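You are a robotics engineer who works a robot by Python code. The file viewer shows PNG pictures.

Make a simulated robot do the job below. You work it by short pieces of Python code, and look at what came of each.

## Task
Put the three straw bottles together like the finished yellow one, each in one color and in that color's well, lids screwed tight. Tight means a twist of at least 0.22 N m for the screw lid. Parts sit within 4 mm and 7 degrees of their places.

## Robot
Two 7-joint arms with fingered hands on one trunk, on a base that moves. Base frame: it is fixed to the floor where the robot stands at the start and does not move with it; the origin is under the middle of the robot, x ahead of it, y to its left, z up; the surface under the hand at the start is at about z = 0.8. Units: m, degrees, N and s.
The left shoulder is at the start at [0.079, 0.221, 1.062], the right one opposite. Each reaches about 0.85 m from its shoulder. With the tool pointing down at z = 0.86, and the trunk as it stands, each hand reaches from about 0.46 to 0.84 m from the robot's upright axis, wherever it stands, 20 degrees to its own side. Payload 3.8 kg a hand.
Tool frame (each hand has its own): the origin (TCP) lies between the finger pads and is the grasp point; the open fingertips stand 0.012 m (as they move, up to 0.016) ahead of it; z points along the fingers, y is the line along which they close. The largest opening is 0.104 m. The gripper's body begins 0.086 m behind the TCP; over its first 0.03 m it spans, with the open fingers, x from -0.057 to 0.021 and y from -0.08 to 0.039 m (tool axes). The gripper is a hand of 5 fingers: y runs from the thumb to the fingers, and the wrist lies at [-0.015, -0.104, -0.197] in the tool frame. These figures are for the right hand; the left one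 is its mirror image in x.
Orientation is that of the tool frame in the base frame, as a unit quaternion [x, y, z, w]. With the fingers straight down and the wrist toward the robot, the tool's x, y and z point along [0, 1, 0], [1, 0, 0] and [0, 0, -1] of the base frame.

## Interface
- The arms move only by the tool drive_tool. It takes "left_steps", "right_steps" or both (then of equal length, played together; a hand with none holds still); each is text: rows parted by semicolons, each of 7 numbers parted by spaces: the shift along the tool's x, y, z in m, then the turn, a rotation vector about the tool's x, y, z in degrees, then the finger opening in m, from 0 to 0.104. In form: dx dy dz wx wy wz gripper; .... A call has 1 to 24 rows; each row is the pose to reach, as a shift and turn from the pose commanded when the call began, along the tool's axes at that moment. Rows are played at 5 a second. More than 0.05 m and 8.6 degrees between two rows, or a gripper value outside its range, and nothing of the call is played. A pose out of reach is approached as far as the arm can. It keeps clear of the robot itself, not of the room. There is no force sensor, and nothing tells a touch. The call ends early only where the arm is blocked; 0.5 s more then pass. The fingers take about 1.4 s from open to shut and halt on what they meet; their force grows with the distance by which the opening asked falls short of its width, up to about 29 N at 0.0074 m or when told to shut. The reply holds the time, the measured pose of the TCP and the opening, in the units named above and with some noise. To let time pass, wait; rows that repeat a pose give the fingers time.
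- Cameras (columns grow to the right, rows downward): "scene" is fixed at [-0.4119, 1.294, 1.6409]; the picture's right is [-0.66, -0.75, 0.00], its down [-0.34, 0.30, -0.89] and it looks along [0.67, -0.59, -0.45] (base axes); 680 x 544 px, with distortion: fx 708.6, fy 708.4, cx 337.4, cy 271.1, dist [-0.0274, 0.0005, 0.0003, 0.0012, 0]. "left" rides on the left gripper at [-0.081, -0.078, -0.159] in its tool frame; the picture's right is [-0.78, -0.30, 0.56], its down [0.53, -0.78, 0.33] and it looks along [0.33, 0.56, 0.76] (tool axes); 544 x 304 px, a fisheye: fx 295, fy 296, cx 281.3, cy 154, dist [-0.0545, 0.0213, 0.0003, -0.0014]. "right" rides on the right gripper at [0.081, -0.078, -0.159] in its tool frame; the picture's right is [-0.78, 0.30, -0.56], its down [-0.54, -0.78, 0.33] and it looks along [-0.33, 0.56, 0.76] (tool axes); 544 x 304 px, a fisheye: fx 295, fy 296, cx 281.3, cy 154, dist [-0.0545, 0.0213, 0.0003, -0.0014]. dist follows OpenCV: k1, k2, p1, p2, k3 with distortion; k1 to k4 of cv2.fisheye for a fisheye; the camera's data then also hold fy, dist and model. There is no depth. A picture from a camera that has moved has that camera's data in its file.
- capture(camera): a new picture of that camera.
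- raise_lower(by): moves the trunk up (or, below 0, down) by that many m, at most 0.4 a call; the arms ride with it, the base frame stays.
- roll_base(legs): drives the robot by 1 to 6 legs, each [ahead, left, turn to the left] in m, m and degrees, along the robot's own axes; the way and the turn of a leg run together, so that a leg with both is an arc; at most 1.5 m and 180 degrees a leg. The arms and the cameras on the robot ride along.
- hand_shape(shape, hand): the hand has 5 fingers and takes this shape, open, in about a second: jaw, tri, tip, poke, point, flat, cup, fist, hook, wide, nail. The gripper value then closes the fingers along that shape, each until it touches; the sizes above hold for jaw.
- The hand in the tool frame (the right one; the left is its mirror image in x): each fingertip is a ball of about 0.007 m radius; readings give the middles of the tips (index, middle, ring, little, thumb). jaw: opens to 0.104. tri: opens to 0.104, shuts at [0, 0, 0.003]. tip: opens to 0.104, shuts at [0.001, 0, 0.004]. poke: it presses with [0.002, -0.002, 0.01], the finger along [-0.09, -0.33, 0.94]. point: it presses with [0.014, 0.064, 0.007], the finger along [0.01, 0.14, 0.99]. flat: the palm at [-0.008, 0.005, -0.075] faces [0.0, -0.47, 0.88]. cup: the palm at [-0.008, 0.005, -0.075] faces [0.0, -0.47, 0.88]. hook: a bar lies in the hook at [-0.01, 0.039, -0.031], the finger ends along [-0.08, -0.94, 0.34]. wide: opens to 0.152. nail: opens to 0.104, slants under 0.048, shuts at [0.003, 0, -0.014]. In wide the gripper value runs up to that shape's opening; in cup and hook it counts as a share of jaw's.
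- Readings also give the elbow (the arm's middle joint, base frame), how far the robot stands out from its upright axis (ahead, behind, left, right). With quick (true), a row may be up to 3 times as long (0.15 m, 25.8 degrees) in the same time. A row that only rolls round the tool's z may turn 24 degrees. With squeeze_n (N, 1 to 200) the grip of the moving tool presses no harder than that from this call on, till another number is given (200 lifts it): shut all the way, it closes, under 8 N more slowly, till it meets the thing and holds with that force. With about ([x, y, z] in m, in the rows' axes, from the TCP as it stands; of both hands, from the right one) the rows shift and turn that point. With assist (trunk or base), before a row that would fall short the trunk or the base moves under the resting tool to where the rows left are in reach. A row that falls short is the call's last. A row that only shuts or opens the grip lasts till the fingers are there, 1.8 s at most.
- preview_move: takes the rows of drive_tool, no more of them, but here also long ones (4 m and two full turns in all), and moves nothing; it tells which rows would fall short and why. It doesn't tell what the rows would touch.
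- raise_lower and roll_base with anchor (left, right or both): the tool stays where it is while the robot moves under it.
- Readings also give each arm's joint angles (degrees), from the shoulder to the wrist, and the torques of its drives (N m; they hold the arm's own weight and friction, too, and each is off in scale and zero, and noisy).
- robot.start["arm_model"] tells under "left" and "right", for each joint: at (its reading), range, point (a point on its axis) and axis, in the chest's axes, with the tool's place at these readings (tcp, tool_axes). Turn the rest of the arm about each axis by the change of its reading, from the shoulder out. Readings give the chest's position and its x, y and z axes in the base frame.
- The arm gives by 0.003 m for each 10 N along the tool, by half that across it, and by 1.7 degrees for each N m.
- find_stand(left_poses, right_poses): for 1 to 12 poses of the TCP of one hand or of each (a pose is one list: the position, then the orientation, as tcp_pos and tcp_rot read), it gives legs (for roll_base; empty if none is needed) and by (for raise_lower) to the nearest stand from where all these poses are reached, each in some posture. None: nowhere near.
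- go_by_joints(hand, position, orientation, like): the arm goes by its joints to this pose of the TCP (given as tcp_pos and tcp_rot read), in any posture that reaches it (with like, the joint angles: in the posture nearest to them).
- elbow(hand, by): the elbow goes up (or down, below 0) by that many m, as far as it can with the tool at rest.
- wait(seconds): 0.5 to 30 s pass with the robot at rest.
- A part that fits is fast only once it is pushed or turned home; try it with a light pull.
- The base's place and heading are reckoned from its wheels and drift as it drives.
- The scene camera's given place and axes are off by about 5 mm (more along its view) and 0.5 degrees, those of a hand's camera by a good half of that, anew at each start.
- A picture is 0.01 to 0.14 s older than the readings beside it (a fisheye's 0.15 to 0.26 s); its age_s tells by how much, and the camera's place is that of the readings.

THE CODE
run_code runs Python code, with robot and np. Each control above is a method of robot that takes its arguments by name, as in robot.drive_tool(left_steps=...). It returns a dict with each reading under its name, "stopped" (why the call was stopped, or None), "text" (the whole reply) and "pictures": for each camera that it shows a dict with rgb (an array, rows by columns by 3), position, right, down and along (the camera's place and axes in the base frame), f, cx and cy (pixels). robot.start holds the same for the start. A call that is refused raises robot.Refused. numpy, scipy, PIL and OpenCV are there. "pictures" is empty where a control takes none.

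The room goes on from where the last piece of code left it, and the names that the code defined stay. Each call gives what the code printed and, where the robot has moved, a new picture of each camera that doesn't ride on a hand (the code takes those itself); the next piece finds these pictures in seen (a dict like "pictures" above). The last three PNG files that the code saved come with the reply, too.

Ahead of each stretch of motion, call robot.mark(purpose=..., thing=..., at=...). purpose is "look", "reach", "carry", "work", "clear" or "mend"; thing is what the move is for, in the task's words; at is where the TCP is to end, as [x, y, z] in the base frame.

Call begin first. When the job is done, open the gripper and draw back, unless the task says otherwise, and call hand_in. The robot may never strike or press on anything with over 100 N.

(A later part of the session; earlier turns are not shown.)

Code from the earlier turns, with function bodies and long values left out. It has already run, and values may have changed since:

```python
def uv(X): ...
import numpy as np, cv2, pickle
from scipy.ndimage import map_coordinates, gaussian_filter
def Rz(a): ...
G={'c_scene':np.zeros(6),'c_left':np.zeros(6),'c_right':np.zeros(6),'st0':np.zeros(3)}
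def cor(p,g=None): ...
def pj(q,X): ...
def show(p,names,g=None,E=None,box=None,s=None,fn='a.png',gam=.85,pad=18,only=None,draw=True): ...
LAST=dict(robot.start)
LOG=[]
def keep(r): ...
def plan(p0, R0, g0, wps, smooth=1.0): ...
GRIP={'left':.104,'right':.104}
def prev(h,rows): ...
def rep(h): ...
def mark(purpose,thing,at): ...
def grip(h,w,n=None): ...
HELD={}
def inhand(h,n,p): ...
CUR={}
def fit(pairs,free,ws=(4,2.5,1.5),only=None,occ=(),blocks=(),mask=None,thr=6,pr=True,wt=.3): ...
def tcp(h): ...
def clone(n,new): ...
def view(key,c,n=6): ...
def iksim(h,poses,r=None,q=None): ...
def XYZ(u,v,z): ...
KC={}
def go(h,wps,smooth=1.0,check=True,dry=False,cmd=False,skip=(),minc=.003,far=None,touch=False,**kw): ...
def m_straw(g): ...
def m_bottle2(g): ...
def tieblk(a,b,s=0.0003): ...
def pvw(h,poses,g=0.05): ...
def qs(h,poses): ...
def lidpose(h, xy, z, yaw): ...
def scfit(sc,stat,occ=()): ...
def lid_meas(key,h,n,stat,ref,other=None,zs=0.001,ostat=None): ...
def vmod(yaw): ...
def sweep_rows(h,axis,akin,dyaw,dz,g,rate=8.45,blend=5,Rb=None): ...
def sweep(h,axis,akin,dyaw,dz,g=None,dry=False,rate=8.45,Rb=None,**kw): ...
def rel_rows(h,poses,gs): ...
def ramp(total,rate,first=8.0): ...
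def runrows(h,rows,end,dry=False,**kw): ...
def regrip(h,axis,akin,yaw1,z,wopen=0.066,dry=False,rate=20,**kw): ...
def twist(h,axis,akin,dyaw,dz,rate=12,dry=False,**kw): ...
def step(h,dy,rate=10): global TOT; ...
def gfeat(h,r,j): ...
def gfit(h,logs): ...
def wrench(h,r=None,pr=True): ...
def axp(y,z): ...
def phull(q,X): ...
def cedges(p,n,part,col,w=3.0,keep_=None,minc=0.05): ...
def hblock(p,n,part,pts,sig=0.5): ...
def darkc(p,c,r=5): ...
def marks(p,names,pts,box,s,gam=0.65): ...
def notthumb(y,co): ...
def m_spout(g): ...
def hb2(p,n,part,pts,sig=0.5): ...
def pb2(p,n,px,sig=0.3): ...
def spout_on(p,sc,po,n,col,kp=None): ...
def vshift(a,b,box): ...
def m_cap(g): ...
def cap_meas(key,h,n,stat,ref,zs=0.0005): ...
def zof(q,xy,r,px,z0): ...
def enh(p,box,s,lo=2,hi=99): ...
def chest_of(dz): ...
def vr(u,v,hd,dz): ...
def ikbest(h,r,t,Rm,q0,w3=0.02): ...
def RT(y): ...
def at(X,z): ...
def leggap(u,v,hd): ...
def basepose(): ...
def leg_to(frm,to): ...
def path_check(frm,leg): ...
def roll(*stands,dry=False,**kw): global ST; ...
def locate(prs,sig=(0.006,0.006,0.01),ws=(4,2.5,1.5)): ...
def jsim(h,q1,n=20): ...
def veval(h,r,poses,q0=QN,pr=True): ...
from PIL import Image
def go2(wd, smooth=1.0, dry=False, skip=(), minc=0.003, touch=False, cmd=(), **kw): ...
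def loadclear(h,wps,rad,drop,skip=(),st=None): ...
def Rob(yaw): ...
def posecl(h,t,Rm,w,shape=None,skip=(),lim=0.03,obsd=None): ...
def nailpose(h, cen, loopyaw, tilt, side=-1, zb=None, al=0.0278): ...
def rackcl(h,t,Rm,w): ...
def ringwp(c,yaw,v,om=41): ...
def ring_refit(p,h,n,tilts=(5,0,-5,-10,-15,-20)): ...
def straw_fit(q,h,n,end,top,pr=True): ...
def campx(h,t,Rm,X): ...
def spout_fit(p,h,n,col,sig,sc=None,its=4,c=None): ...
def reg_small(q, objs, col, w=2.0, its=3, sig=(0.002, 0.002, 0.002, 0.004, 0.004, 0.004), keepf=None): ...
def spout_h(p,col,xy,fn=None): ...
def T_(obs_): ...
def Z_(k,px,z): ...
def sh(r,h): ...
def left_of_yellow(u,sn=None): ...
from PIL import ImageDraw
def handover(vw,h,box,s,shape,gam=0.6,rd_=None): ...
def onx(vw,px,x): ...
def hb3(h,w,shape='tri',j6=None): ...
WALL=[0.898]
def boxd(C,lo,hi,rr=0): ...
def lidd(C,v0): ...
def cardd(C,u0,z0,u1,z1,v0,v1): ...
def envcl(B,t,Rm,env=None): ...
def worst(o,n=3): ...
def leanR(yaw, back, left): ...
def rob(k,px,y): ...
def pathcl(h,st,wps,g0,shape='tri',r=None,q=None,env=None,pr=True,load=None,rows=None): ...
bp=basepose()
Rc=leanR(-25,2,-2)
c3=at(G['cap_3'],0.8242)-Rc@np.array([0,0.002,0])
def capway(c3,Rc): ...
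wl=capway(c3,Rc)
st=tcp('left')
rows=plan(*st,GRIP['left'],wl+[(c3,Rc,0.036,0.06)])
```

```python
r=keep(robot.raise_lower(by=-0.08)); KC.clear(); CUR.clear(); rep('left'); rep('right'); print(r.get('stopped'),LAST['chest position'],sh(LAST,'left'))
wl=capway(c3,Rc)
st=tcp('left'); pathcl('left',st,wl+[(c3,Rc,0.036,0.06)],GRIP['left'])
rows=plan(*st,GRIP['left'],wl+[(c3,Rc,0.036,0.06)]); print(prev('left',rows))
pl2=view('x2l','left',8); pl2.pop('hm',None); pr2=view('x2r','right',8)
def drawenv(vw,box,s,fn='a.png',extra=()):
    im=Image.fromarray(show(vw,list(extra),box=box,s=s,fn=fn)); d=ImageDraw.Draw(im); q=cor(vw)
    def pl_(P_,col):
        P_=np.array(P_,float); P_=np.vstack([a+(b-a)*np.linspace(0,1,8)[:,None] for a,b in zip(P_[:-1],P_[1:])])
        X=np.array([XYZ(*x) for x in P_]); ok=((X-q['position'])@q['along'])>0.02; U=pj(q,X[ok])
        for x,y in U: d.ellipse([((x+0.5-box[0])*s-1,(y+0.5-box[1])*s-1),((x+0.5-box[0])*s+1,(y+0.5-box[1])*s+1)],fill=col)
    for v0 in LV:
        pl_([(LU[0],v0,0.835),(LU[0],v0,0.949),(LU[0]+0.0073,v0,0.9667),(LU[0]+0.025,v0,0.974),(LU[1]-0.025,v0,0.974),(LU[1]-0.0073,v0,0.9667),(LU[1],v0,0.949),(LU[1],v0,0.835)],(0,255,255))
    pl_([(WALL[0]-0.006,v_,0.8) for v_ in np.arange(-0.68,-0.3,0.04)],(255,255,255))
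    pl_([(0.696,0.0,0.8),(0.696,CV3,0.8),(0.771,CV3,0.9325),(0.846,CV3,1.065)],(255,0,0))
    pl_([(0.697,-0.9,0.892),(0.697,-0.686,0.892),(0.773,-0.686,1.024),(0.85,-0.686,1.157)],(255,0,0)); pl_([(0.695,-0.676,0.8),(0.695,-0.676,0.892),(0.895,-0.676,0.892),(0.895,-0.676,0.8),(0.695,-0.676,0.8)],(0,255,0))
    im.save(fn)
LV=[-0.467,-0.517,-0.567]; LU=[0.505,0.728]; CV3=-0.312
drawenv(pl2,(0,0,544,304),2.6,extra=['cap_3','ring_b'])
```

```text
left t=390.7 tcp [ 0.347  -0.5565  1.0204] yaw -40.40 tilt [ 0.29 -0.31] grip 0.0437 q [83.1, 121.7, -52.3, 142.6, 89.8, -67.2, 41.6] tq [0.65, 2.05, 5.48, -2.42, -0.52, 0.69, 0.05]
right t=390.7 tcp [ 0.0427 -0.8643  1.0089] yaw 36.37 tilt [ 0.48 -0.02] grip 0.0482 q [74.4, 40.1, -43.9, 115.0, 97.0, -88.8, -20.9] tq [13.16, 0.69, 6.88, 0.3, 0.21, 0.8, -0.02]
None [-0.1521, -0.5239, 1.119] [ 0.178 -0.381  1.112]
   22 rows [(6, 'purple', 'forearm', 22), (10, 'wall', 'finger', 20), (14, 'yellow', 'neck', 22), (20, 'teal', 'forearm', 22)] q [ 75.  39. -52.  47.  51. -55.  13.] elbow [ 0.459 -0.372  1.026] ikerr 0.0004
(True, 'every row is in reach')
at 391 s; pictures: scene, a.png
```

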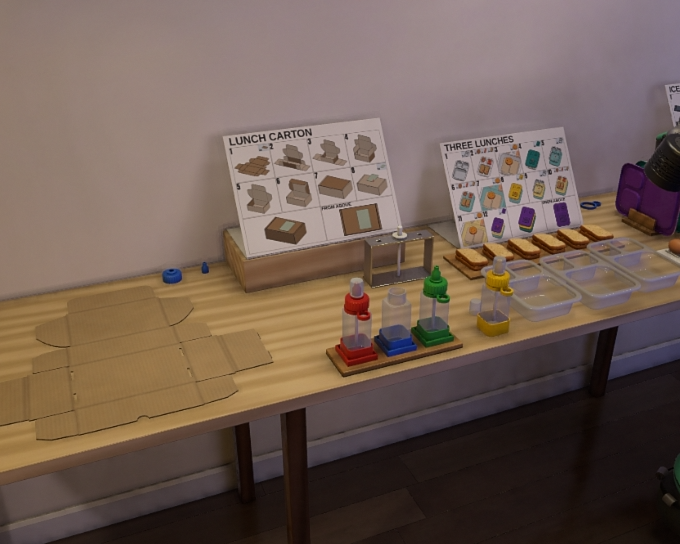

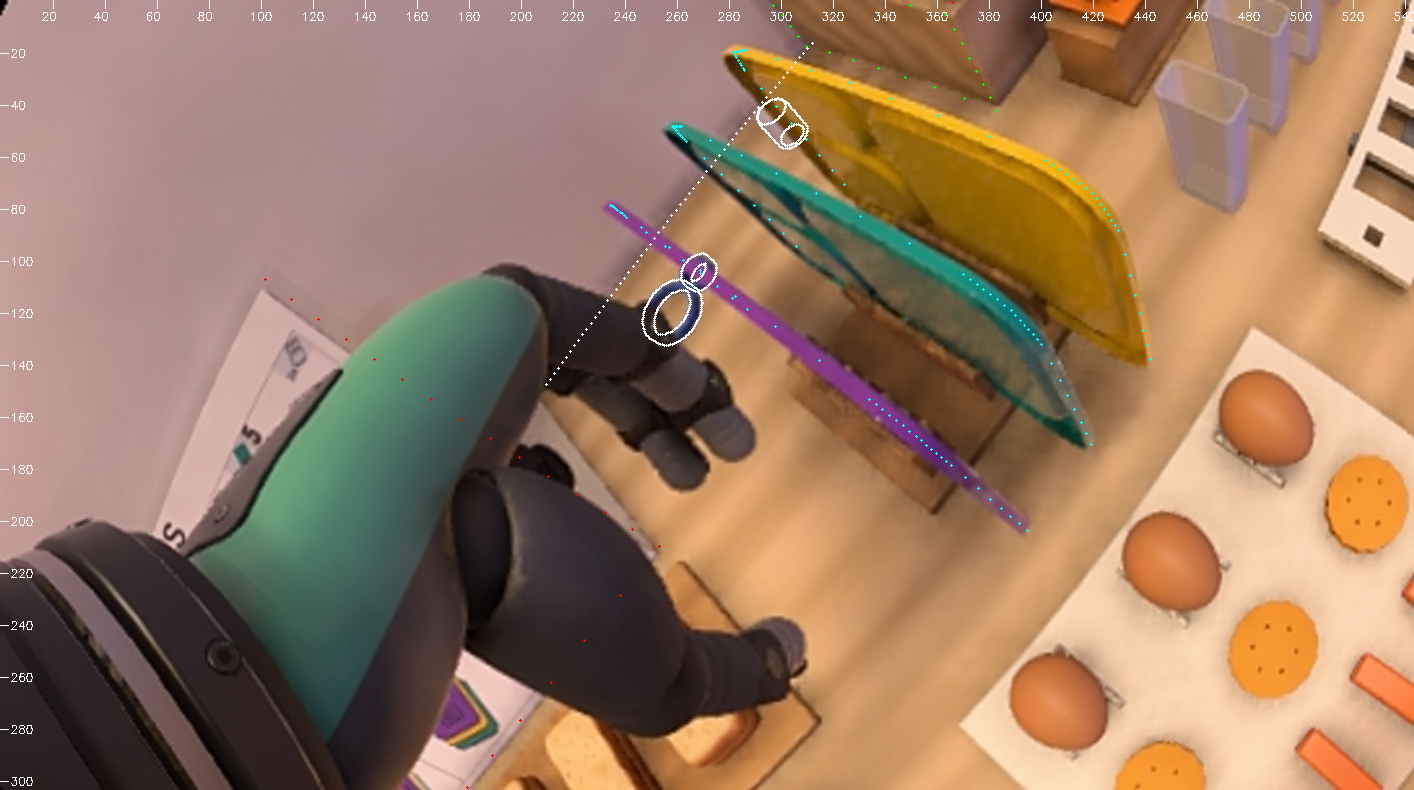

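```python
w1=[(XYZ(0.68,-0.51,1.03),Rc,0.038,0.2),(at(c3,1.0)+XYZ(-0.022,0.008,0),Rc,0.036,0.15)]
c,e,_=pathcl('left',tcp('left'),w1,GRIP['left'])
assert c>=20
mark('reach','third cap',c3)
go('left',w1,skip=('wall',))
p=view('x3l','left',8); p.pop('hm',None); q=view('x3r','right',8)
drawenv(p,(0,0,544,304),2.6,extra=['cap_3','ring_b'])
```

```text
13 rows [(32, 'wall', 'finger', 13), (35, 'teal', 'thumb', 8), (38, 'purple', 'finger', 2), (39, 'yellow', 'thumb', 9)] q [ 89.  45. -51.  60.  53. -76.  15.] elbow [ 0.469 -0.35   1.086] ikerr 0.0001
   clear: {} elbow end [ 0.334 -0.489  1.086] q [ 89.  45. -51.  60.  53. -76.  15.] ikerr 0.0001
left t=394.4 tcp [ 0.5844 -0.8148  0.998 ] yaw -43.72 tilt [2.51 1.32] grip 0.038 q [88.1, 44.9, -49.5, 60.1, 52.5, -76.2, 14.8] tq [17.04, 1.87, 5.5, 3.09, -0.27, 0.7, 0.02]
   actual-aim uvz mm [-0.4 -0.7 -2. ] deg [ 0.05  0.05 -0.2 ] | actual-cmd [-0.4 -0.7 -2. ] [ 0.05  0.05 -0.2 ] elbow [0.3355, -0.4863, 1.0838]
at 394 s; pictures: scene, a.png
```

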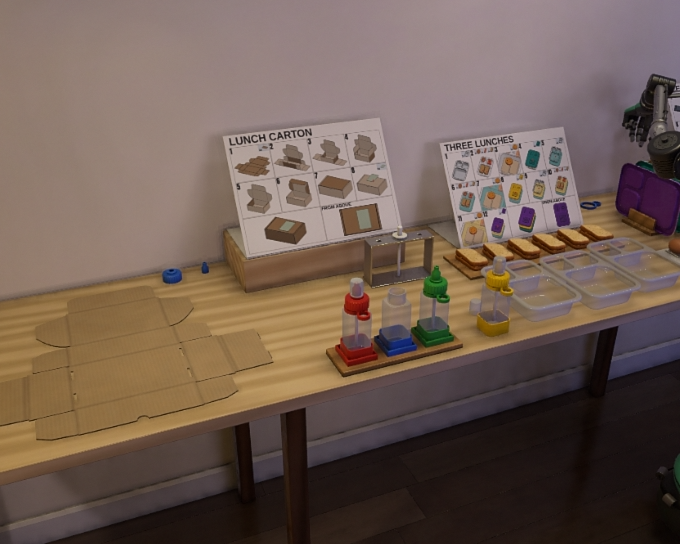

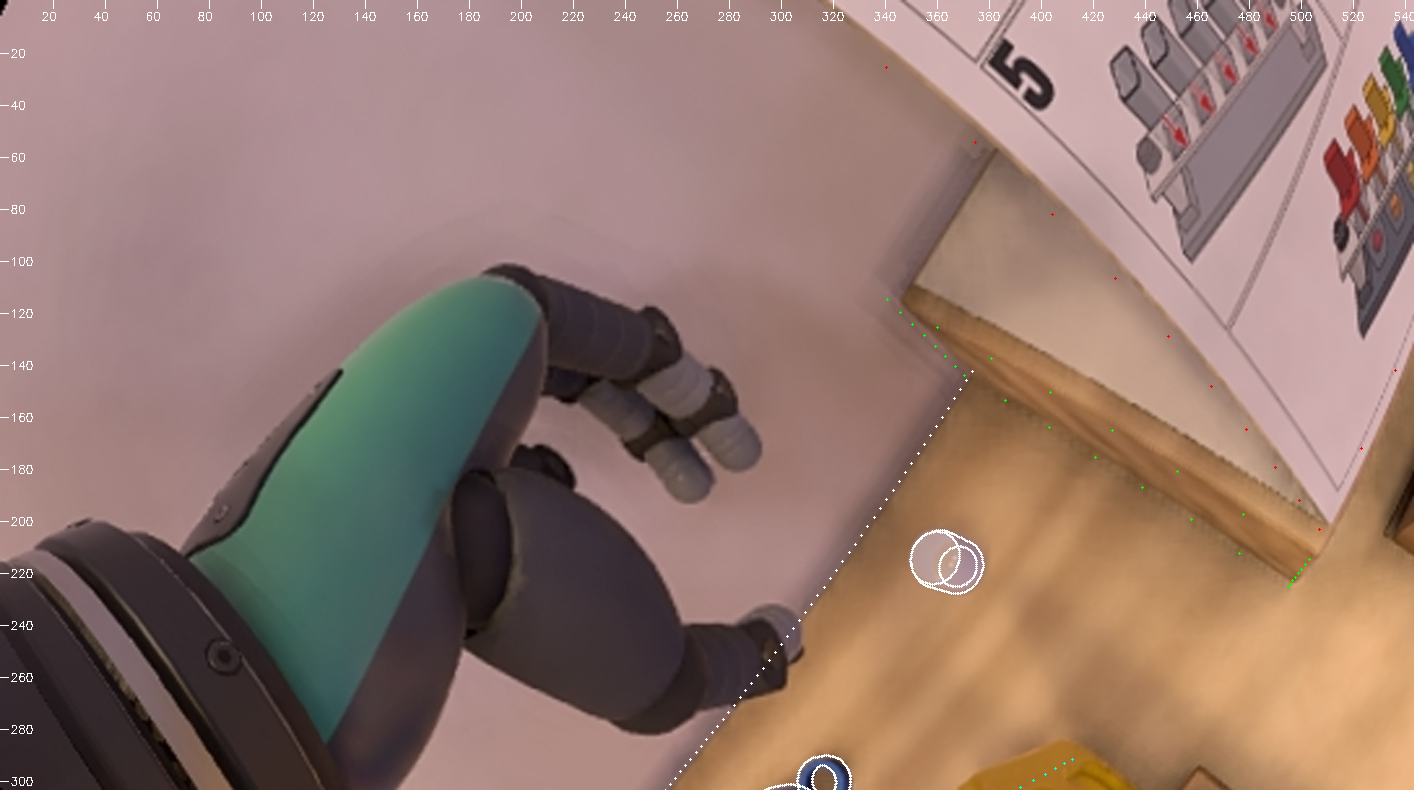

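```python
E=fit([(p,['cap_3'])],{'cap_3':(None,[0.004,0.004,0,0,0,0])},ws=(3,2,1.5),wt=0.1,thr=3,only={'cap':['out']})
print(uv(G['cap_3'][:3]))
im=p['rgb'].astype(float); f_=(im[...,0]-im[...,2])
for y in (160,180,200,220):
    xs=np.arange(300,380); row_=f_[y,xs]; j=np.argmax(np.gradient(gaussian_filter(row_,0.8))[5:-5])+5
    print('edge',(xs[j],y),Z_('x3l',(xs[j],y),0.8002))
show(p,['cap_3'],E=E,box=(320,170,400,245),s=10,fn='b.png')
r=keep(robot.elbow(hand='left',by=0.06)); rep('left'); print(LAST['left_elbow'],r.get('stopped')); KC.pop('left',None); CUR.pop('left',None)
c3=at(G['cap_3'],0.8242)-Rc@np.array([0,0.0025,0])
w2=[(at(c3,0.93)+XYZ(-0.010,0.001,0),Rc,0.036,0.13),(at(c3,0.862)+XYZ(-0.004,0.0,0),Rc,0.035,0.1)]
pathcl('left',tcp('left'),w2+[(c3,Rc,0.035,0.05)],GRIP['left'])
print(prev('left',plan(*tcp('left'),GRIP['left'],w2+[(c3,Rc,0.035,0.05)])))
```

```text
med res 0.120 n 56
cap_3 [ 0.6052 -0.8313  0.8002] [0. 0. 0.] moved [ 0.4 -1.1  0. ] sd [0.32 0.29 0.  ] [0. 0. 0.]
[ 0.8377 -0.5963  0.8002]
edge (np.int64(363), 160) [ 0.891 -0.652  0.8  ]
edge (np.int64(349), 180) [ 0.891 -0.619  0.8  ]
edge (np.int64(336), 200) [ 0.89  -0.587  0.8  ]
edge (np.int64(321), 220) [ 0.891 -0.553  0.8  ]
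left t=395.8 tcp [ 0.5846 -0.8143  0.9978] yaw -43.67 tilt [2.49 1.35] grip 0.038 q [108.3, 50.2, -88.6, 59.9, 75.2, -64.3, 20.9] tq [16.4, -0.93, 6.65, 0.19, -0.37, 0.65, -0.01]
[0.3378, -0.4679, 1.1391] None
   13 rows [(10, 'wall', 'finger', 11), (14, 'yellow', 'neck', 13), (22, 'teal', 'neck', 12), (30, 'icecard', 'cam', 12)] q [ 91.  43. -90.  47.  75. -45.  20.] elbow [ 0.469 -0.365  1.074] ikerr 0.0004
(True, 'every row is in reach')
at 396 s; pictures: scene, b.png
```

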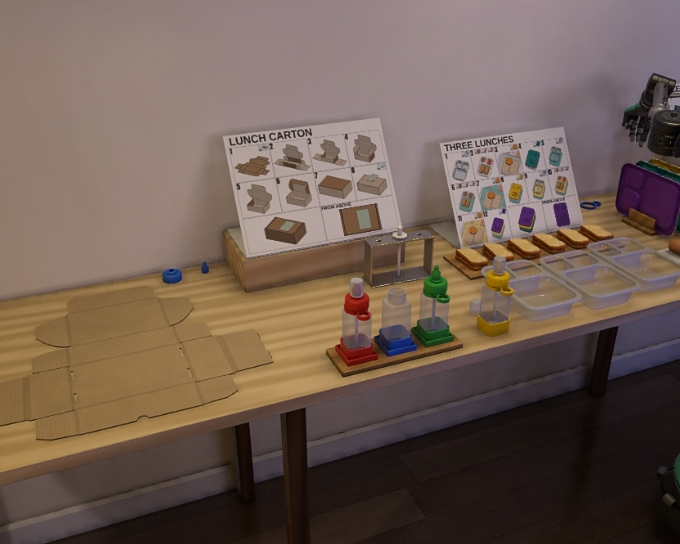

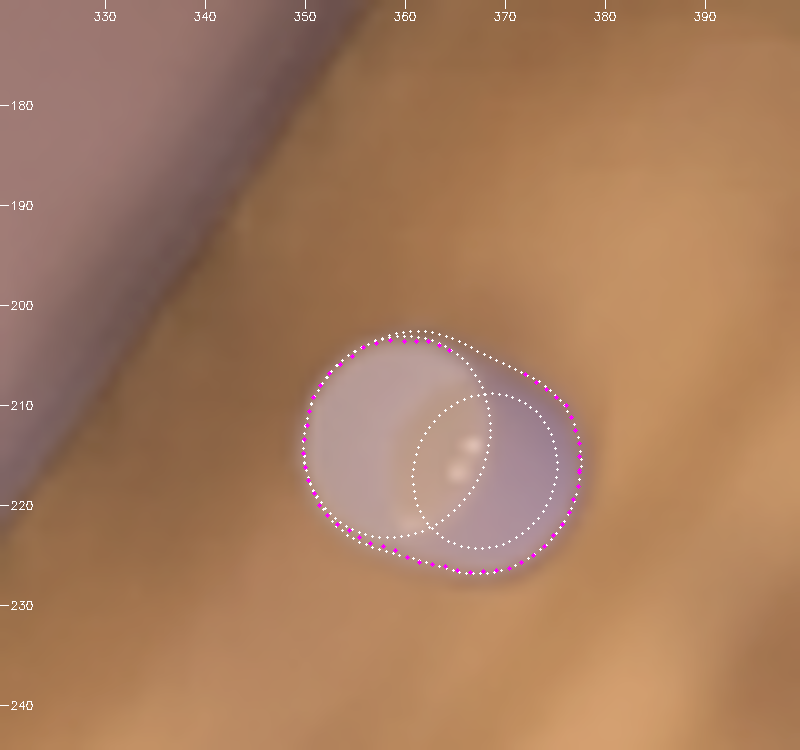

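```python
wrench('left')
go('left',w2,skip=('wall',))
wrench('left')
p=view('x4l','left',8); p.pop('hm',None); q=view('x4r','right',8)
E=fit([(p,['cap_3'])],{p['vk']:(0,[0.003,0.003,0.0005,0.001,0.001,0.001])},ws=(3,2,1.5),wt=0.1,thr=3,only={'cap':['out']})
inhand('left','cap_3',p); HELD.pop('left')
drawenv(p,(0,0,544,304),2.4,extra=['cap_3','ring_b'])
show(q,[],box=(260,0,500,150),s=5,fn='b.png',gam=0.7)
```

```text
F [ 0.6 -1.2 -0.1] M [ 0.14  0.11 -0.  ] sdMz 0.07 d [-0.79  0.74  0.22  0.1  -0.09 -0.09 -0.01]
   clear: {} elbow end [ 0.334 -0.492  1.09 ] q [ 95.  46. -90.  52.  74. -49.  21.] ikerr 0.0004
left t=398.1 tcp [ 0.5982 -0.828   0.8619] yaw -43.24 tilt [2.32 1.49] grip 0.0362 q [95.7, 46.2, -91.4, 52.8, 74.1, -49.3, 22.5] tq [17.24, 0.32, 6.02, -0.52, -0.23, 0.83, -0.03]
   actual-aim uvz mm [-1.5 -0.2 -0.1] deg [0.14 0.26 0.29] | actual-cmd [-1.5 -0.2 -0.1] [0.14 0.26 0.29] elbow [0.3319, -0.4908, 1.0898]
F [-1.4  0.4  0.5] M [ 0.05 -0.21  0.15] sdMz 0.08 d [-0.65  0.03  0.15 -0.39  0.02  0.1  -0.03]
med res 0.188 n 91
v_x4l [-0.2 -0.9 -0.1] [-0. -0.  0.] sd [0.4 0.3 0.5] [0.06 0.06 0.06]
in hand cap_3 [0.0004 0.0062 0.0617] yaw 43.19 axis [2.67 0.68]
at 398 s; pictures: scene, a.png, b.png
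```

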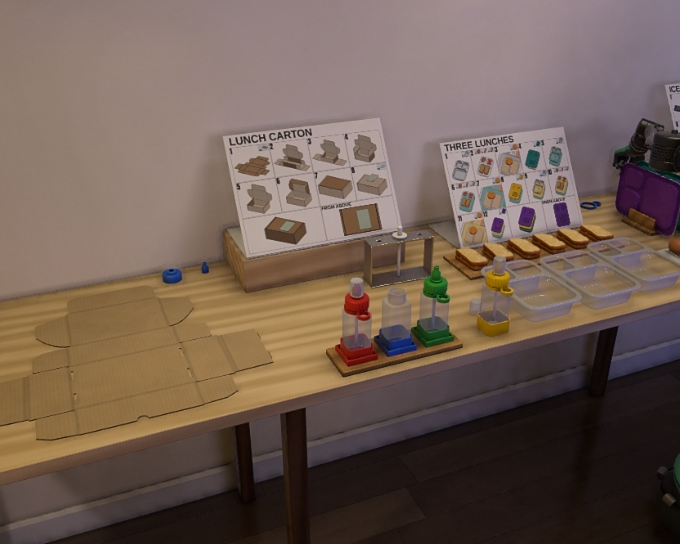

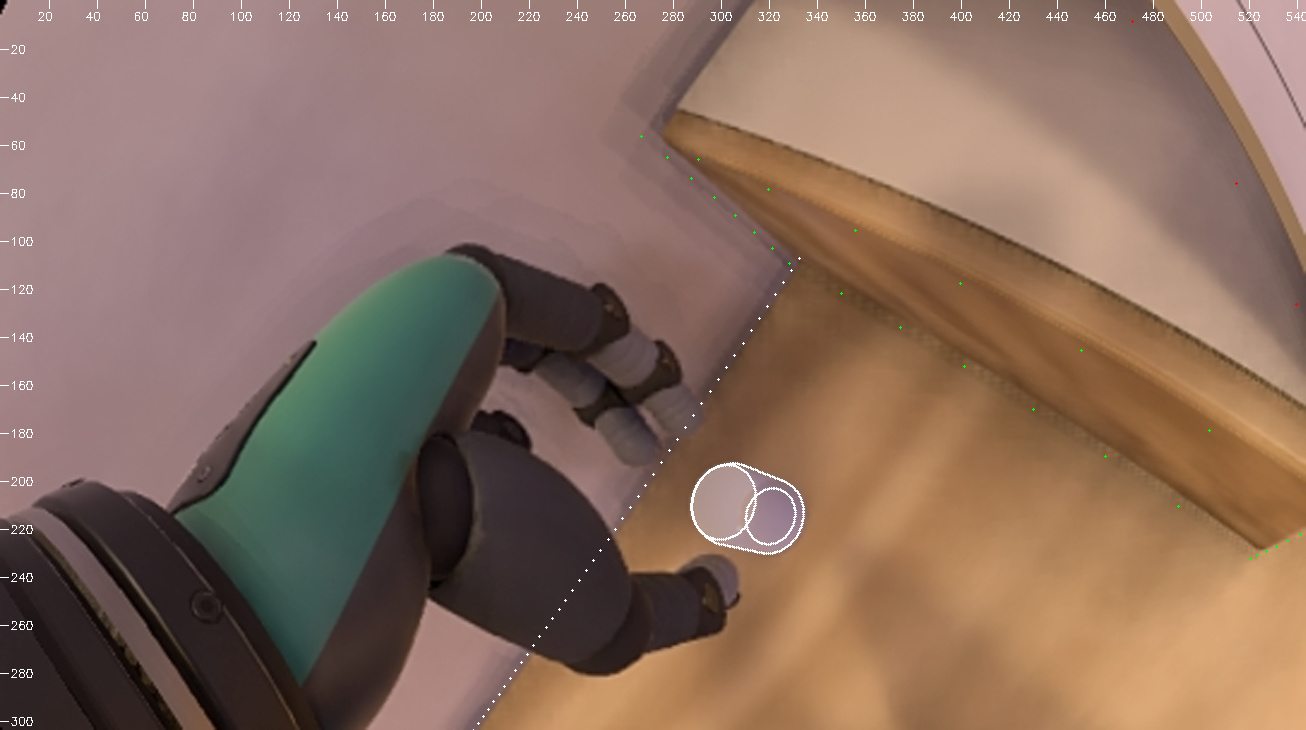

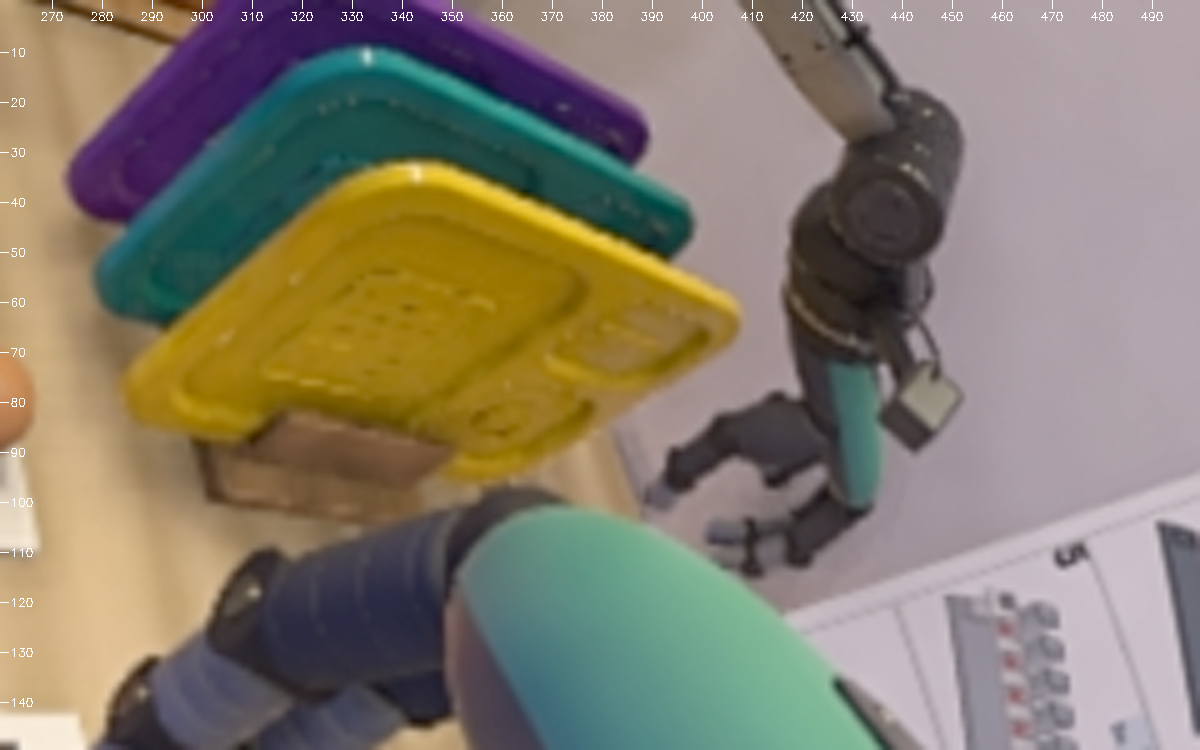

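```python
c3=at(G['cap_3'],0.8235)-Rc@np.array([-0.0003,0.002,0])
go('left',[(c3+[0,0,0.022],Rc,0.035,0.05),(c3,Rc,0.034,0.045)],skip=('wall',))
wrench('left')
p=view('x5l','left',8); p.pop('hm',None)
E=fit([(p,['cap_3'])],{p['vk']:(0,[0.003,0.003,0.0005,0.001,0.001,0.001])},ws=(3,2,1.5),wt=0.1,thr=3,only={'cap':['out']})
inhand('left','cap_3',p); d=HELD.pop('left')[1]
assert abs(d[0])<0.003 and abs(d[1]-0.002)<0.003
grip('left',0.0,15)
p=view('x6l','left',8); p.pop('hm',None); G[p['vk']]=G['v_x5l'].copy(); clone('cap_3','cap_gh')
E=fit([(p,['cap_gh'])],{'cap_gh':(None,[0.003,0.003,0.0002,0,0.01,0.01])},ws=(4,2.5,1.5),wt=0.1,thr=3,only={'cap':['out']}); inhand('left','cap_gh',p)
show(p,['cap_gh'],E=E,box=(235,160,335,250),s=9,gam=0.7)
q=view('x6r','right',8); show(q,[],box=(330,0,480,130),s=6,fn='b.png',gam=0.7)
```

```text
clear: {} elbow end [ 0.331 -0.503  1.075] q [ 92.  44. -92.  48.  75. -44.  20.] ikerr 0.0002
left t=399.7 tcp [ 0.6044 -0.829   0.8244] yaw -43.66 tilt [2.63 1.11] grip 0.036 q [91.3, 43.6, -90.4, 47.5, 74.7, -44.6, 19.9] tq [17.53, 0.82, 5.67, -0.24, -0.19, 0.83, -0.03]
   actual-aim uvz mm [0.2 0.7 0.9] deg [-0.11 -0.13 -0.14] | actual-cmd [-0.8 -0.2  0.7] [-0.02  0.04  0.04] elbow [0.33, -0.5028, 1.0721]
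F [-0.7  0.3  0.1] M [ 0.04 -0.13  0.12] sdMz 0.08 d [-0.57 -0.11  0.31 -0.13  0.02  0.08 -0.03]
med res 0.183 n 109
v_x5l [ 0.5 -0.7 -0.2] [ 0. -0.  0.] sd [0.4 0.2 0.4] [0.06 0.06 0.06]
in hand cap_3 [-0.0019  0.0009  0.0239] yaw 43.61 axis [2.62 1.13]
left t=401.0 tcp [ 0.6048 -0.8296  0.8241] yaw -43.67 tilt [2.63 1.12] grip 0.0195 q [91.3, 43.7, -90.4, 47.6, 74.7, -44.6, 19.9] tq [17.81, 1.09, 5.59, -0.17, -0.22, 0.76, 0.01]
[[-0.0093, 0.0138, 0.004], [0.0089, 0.0102, 0.003], [0.025, -0.0072, -0.0556], [0.0355, -0.0082, -0.0631], [-0.0006, -0.0197, 0.0017]]
med res 0.343 n 104
cap_gh [ 0.6022 -0.8298  0.8003] [ 0.   -0.17  0.25] moved [-3.   1.5  0. ] sd [0.29 0.18 0.2 ] [0.   0.45 0.54]
in hand cap_gh [-0.0031 -0.0022  0.0237] yaw 43.61 axis [2.91 1.2 ]
at 401 s; pictures: scene, a.png, b.png
```

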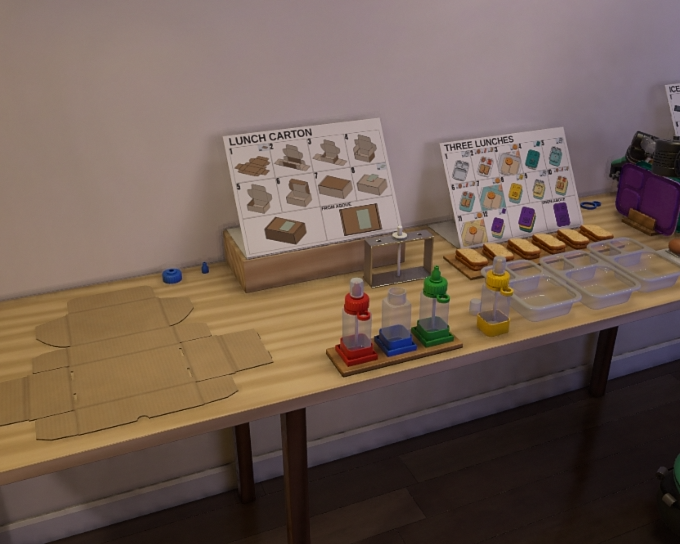

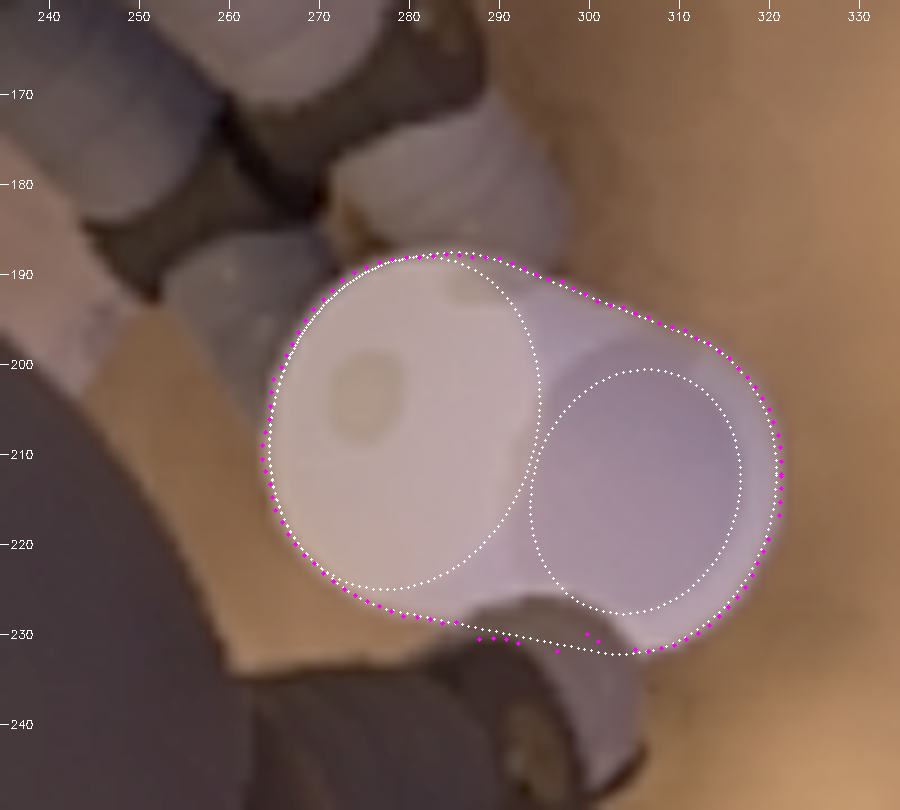

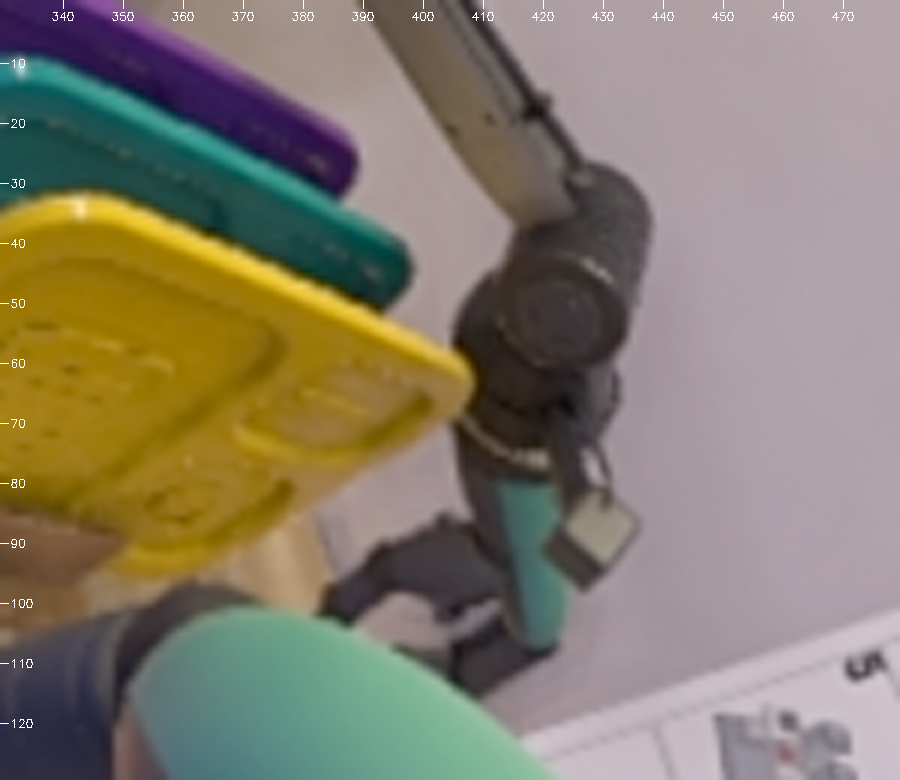

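```python
def RF(a,l,z,b=None):
    b=b or basepose(); d=Rz(b[2])[:2,:2]@np.array([a,l]); return XYZ(b[0]+d[0],b[1]+d[1],z)
p0,R0_=tcp('left'); hd=basepose()[2]
wl=[(p0+[0,0,0.04]+XYZ(-0.003,0,0),None,None,0.09),(at(p0,0.94)+XYZ(-0.01,0,0),None,None,0.15),(at(p0,1.03)+XYZ(-0.035,0.01,0),None,None,0.18),(XYZ(0.65,-0.56,1.06),RT(-42),None,0.2),(RF(0.38,0.25,1.06),RT(hd-30),None,0.2)]
pathcl('left',(p0,R0_),wl,0.0,load=0.022)
wr=[(RF(0.44,-0.16,1.06),RT(hd+40),None,0.1),(RF(0.45,-0.27,1.07),RT(hd-18),None,0.1)]
go2({'left':wl,'right':wr},dry=True,skip=('wall',))
dzn=(LAST['chest position'][2]-1.0709)/1.068; print('dz',dzn)
lyb=np.degrees(G['ring_b'][3]); tR,RR=nailpose('right',G['ring_b'][:3],lyb,25,side=1)
def ringway(tR,RR): return [(tR+XYZ(-0.04,0.03,0.2),RR,0.05,0.2),(tR+XYZ(-0.005,0.008,0.09),RR,0.042,0.12),(tR+XYZ(0,0.002,0.022),RR,0.04,0.08)]
for st_ in [(0.0,-0.25,25),(0.0,-0.2,25),(0.0,-0.15,25),(0.0,-0.2,32),(0.0,-0.12,32)]:
    r_=vr(*st_,dzn); t0=RF(0.45,-0.27,1.07,st_); R0_=RT(st_[2]-18)
    for j3 in (-52,-90):
        q0,e=ikbest('right',r_,t0,R0_,np.array([90,60,j3,100,70,-70,30.]),w3=0.2)
        print(st_,sh(r_,'right'),'j3',q0[2].round(),end='')
        pathcl('right',(t0,R0_),ringway(tR,RR)+[(tR,RR,0.04,0.05)],0.07,'nail',r=r_,q=q0)
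```

```text
19 rows [(9, 'wall', 'curl', 0), (15, 'yellow', 'neck', 0), (22, 'teal', 'neck', 0), (30, 'icecard', 'cam', 0)] q [127.  93. -85. 135. 103. -77.  15.] elbow [ 0.357 -0.148  1.119] ikerr 0.0003
   clear: {} elbow end [ 0.293 -0.261  1.119] q [127.  93. -85. 135. 103. -77.  15.] ikerr 0.0003
left 19 rows: every row is in reach
   clear: {} elbow end [-0.44  -0.949  1.094] q [  83.   68.  -40.  128.   68. -109.   64.] ikerr 0.0000
right 16 rows: every row is in reach
tcp-tcp distance [0.59 0.6  0.61 0.61 0.62 0.63 0.63 0.63 0.63 0.62 0.61 0.6  0.59 0.58 0.57 0.55 0.54 0.53 0.52]
dz 0.04353932584269661
(0.0, -0.25, 25) [ 0.151 -0.424  1.11 ] j3 -52.0   22 rows [(-16, 'purple', 'forearm', 22), (-14, 'teal', 'forearm', 21), (10, 'card3', 'cam', 21), (20, 'yellow', 'forearm', 21)] q [ 70.  50. -58.  57.  32. -61.  26.] elbow [ 0.408 -0.531  1.017] ikerr 0.0004
(0.0, -0.25, 25) [ 0.151 -0.424  1.11 ] j3 -90.0   22 rows [(8, 'purple', 'forearm', 22), (10, 'card3', 'cam', 21), (19, 'teal', 'forearm', 22), (27, 'wall', 'finger', 19)] q [ 90.  52. -97.  57.  49. -53.  37.] elbow [ 0.42  -0.533  1.07 ] ikerr 0.0004
(0.0, -0.2, 25) [ 0.151 -0.374  1.11 ] j3 -52.0   22 rows [(-16, 'purple', 'forearm', 21), (-1, 'teal', 'forearm', 22), (10, 'card3', 'cam', 21), (27, 'wall', 'finger', 19)] q [ 69.  54. -58.  56.  35. -57.  22.] elbow [ 0.399 -0.504  1.022] ikerr 0.0003
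(0.0, -0.2, 25) [ 0.151 -0.374  1.11 ] j3 -90.0   22 rows [(10, 'card3', 'cam', 21), (11, 'purple', 'neck', 20), (27, 'teal', 'forearm', 22), (27, 'wall', 'finger', 19)] q [ 90.  57. -97.  56.  52. -50.  32.] elbow [ 0.41  -0.506  1.072] ikerr 0.0003
(0.0, -0.15, 25) [ 0.151 -0.324  1.11 ] j3 -52.0   23 rows [(-12, 'purple', 'forearm', 22), (10, 'card3', 'cam', 22), (18, 'teal', 'forearm', 22), (27, 'wall', 'finger', 20)] q [ 68.  58. -58.  54.  40. -53.  17.] elbow [ 0.391 -0.471  1.028] ikerr 0.0004
(0.0, -0.15, 25) [ 0.151 -0.324  1.11 ] j3 -90.0   23 rows [(10, 'card3', 'cam', 22), (11, 'purple', 'neck', 21), (27, 'wall', 'finger', 20), (39, 'teal', 'forearm', 23)] q [ 89.  61. -97.  54.  55. -45.  26.] elbow [ 0.401 -0.472  1.073] ikerr 0.0003
(0.0, -0.2, 32) [ 0.171 -0.354  1.11 ] j3 -52.0   23 rows [(-4, 'purple', 'forearm', 23), (5, 'teal', 'forearm', 23), (10, 'card3', 'cam', 22), (27, 'wall', 'finger', 20)] q [ 63.  68. -58.  64.  40. -56.  28.] elbow [ 0.406 -0.516  1.04 ] ikerr 0.0003
(0.0, -0.2, 32) [ 0.171 -0.354  1.11 ] j3 -90.0   23 rows [(10, 'card3', 'cam', 22), (11, 'purple', 'neck', 21), (27, 'wall', 'finger', 20), (30, 'teal', 'forearm', 22)] q [ 90.  70. -98.  64.  51. -49.  35.] elbow [ 0.416 -0.513  1.081] ikerr 0.0003
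(0.0, -0.12, 32) [ 0.171 -0.274  1.11 ] j3 -52.0   25 rows [(5, 'purple', 'forearm', 24), (10, 'card3', 'cam', 24), (27, 'wall', 'finger', 22), (35, 'teal', 'forearm', 24)] q [ 60.  74. -59.  59.  49. -47.  19.] elbow [ 0.393 -0.457  1.052] ikerr 0.0004
(0.0, -0.12, 32) [ 0.171 -0.274  1.11 ] j3 -90.0   25 rows [(10, 'card3', 'cam', 24), (11, 'purple', 'neck', 23), (27, 'wall', 'finger', 22), (48, 'sandw', 'cam', 25)] q [ 89.  75. -99.  59.  58. -42.  25.] elbow [ 0.401 -0.454  1.084] ikerr 0.0004
at 401 s; pictures: scene
```

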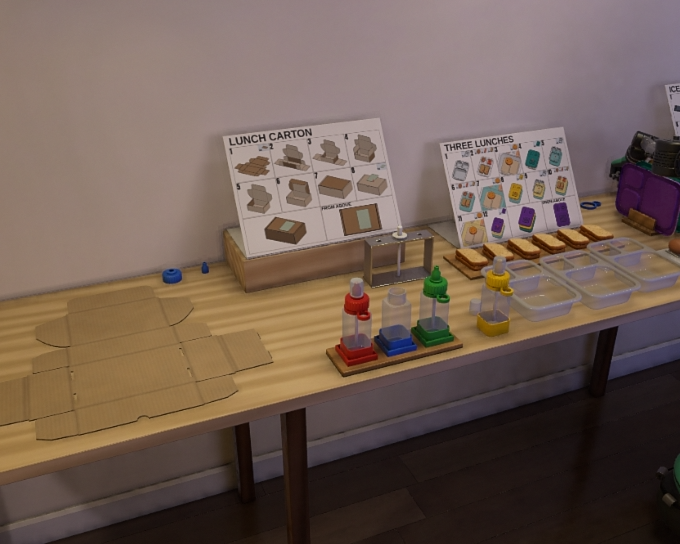

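```python
import inspect
mark('carry','cap for the green bottle',wl[-1][0])
r=go2({'left':wl,'right':wr},skip=('wall',))
rep('left');rep('right')
p=view('capcarry','left',4)
from PIL import Image
Image.fromarray(p['rgb'].astype('uint8')).resize((1088,608)).save('a.png')
print(basepose())
```

```text
clear: {} elbow end [ 0.293 -0.261  1.119] q [127.  93. -85. 135. 103. -77.  15.] ikerr 0.0003
   clear: {} elbow end [-0.44  -0.949  1.094] q [  83.   68.  -40.  128.   68. -109.   64.] ikerr 0.0000
tcp-tcp distance [0.59 0.6  0.61 0.61 0.62 0.63 0.63 0.63 0.63 0.62 0.61 0.6  0.59 0.58 0.57 0.55 0.54 0.53 0.52]
left t=405.3 tcp [ 0.2664 -0.6558  1.0603] yaw -83.49 tilt [-0.01  0.19] grip 0.0128 q [112.2, 93.1, -70.6, 134.7, 103.0, -76.5, 14.9] tq [4.94, -2.21, 5.81, -2.23, -0.14, 0.71, 0.02]
   actual-aim uvz mm [0.5 1.7 0.3] elbow [0.2917, -0.2575, 1.1241]
right t=405.3 tcp [-0.1099 -1.0228  1.0684] yaw -71.31 tilt [-0.28  0.04] grip 0.0482 q [80.8, 66.4, -37.9, 128.1, 67.0, -109.6, 63.2] tq [10.41, 1.78, 6.35, -1.17, -0.63, 0.35, 0.07]
   actual-aim uvz mm [ 0.7  0.7 -1.6] elbow [-0.4328, -0.9492, 1.0927]
left t=405.3 tcp [ 0.2664 -0.6558  1.0603] yaw -83.49 tilt [-0.01  0.19] grip 0.0128 q [112.2, 93.1, -70.6, 134.7, 103.0, -76.5, 14.9] tq [4.94, -2.21, 5.81, -2.23, -0.14, 0.71, 0.02]
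right t=405.3 tcp [-0.1099 -1.0228  1.0684] yaw -71.31 tilt [-0.28  0.04] grip 0.0482 q [80.8, 66.4, -37.9, 128.1, 67.0, -109.6, 63.2] tq [10.41, 1.78, 6.35, -1.17, -0.63, 0.35, 0.07]
(np.float64(0.005481905634498425), np.float64(-0.5263354663192596), np.float64(-34.957825841992026))
at 405 s; pictures: scene, a.png
```

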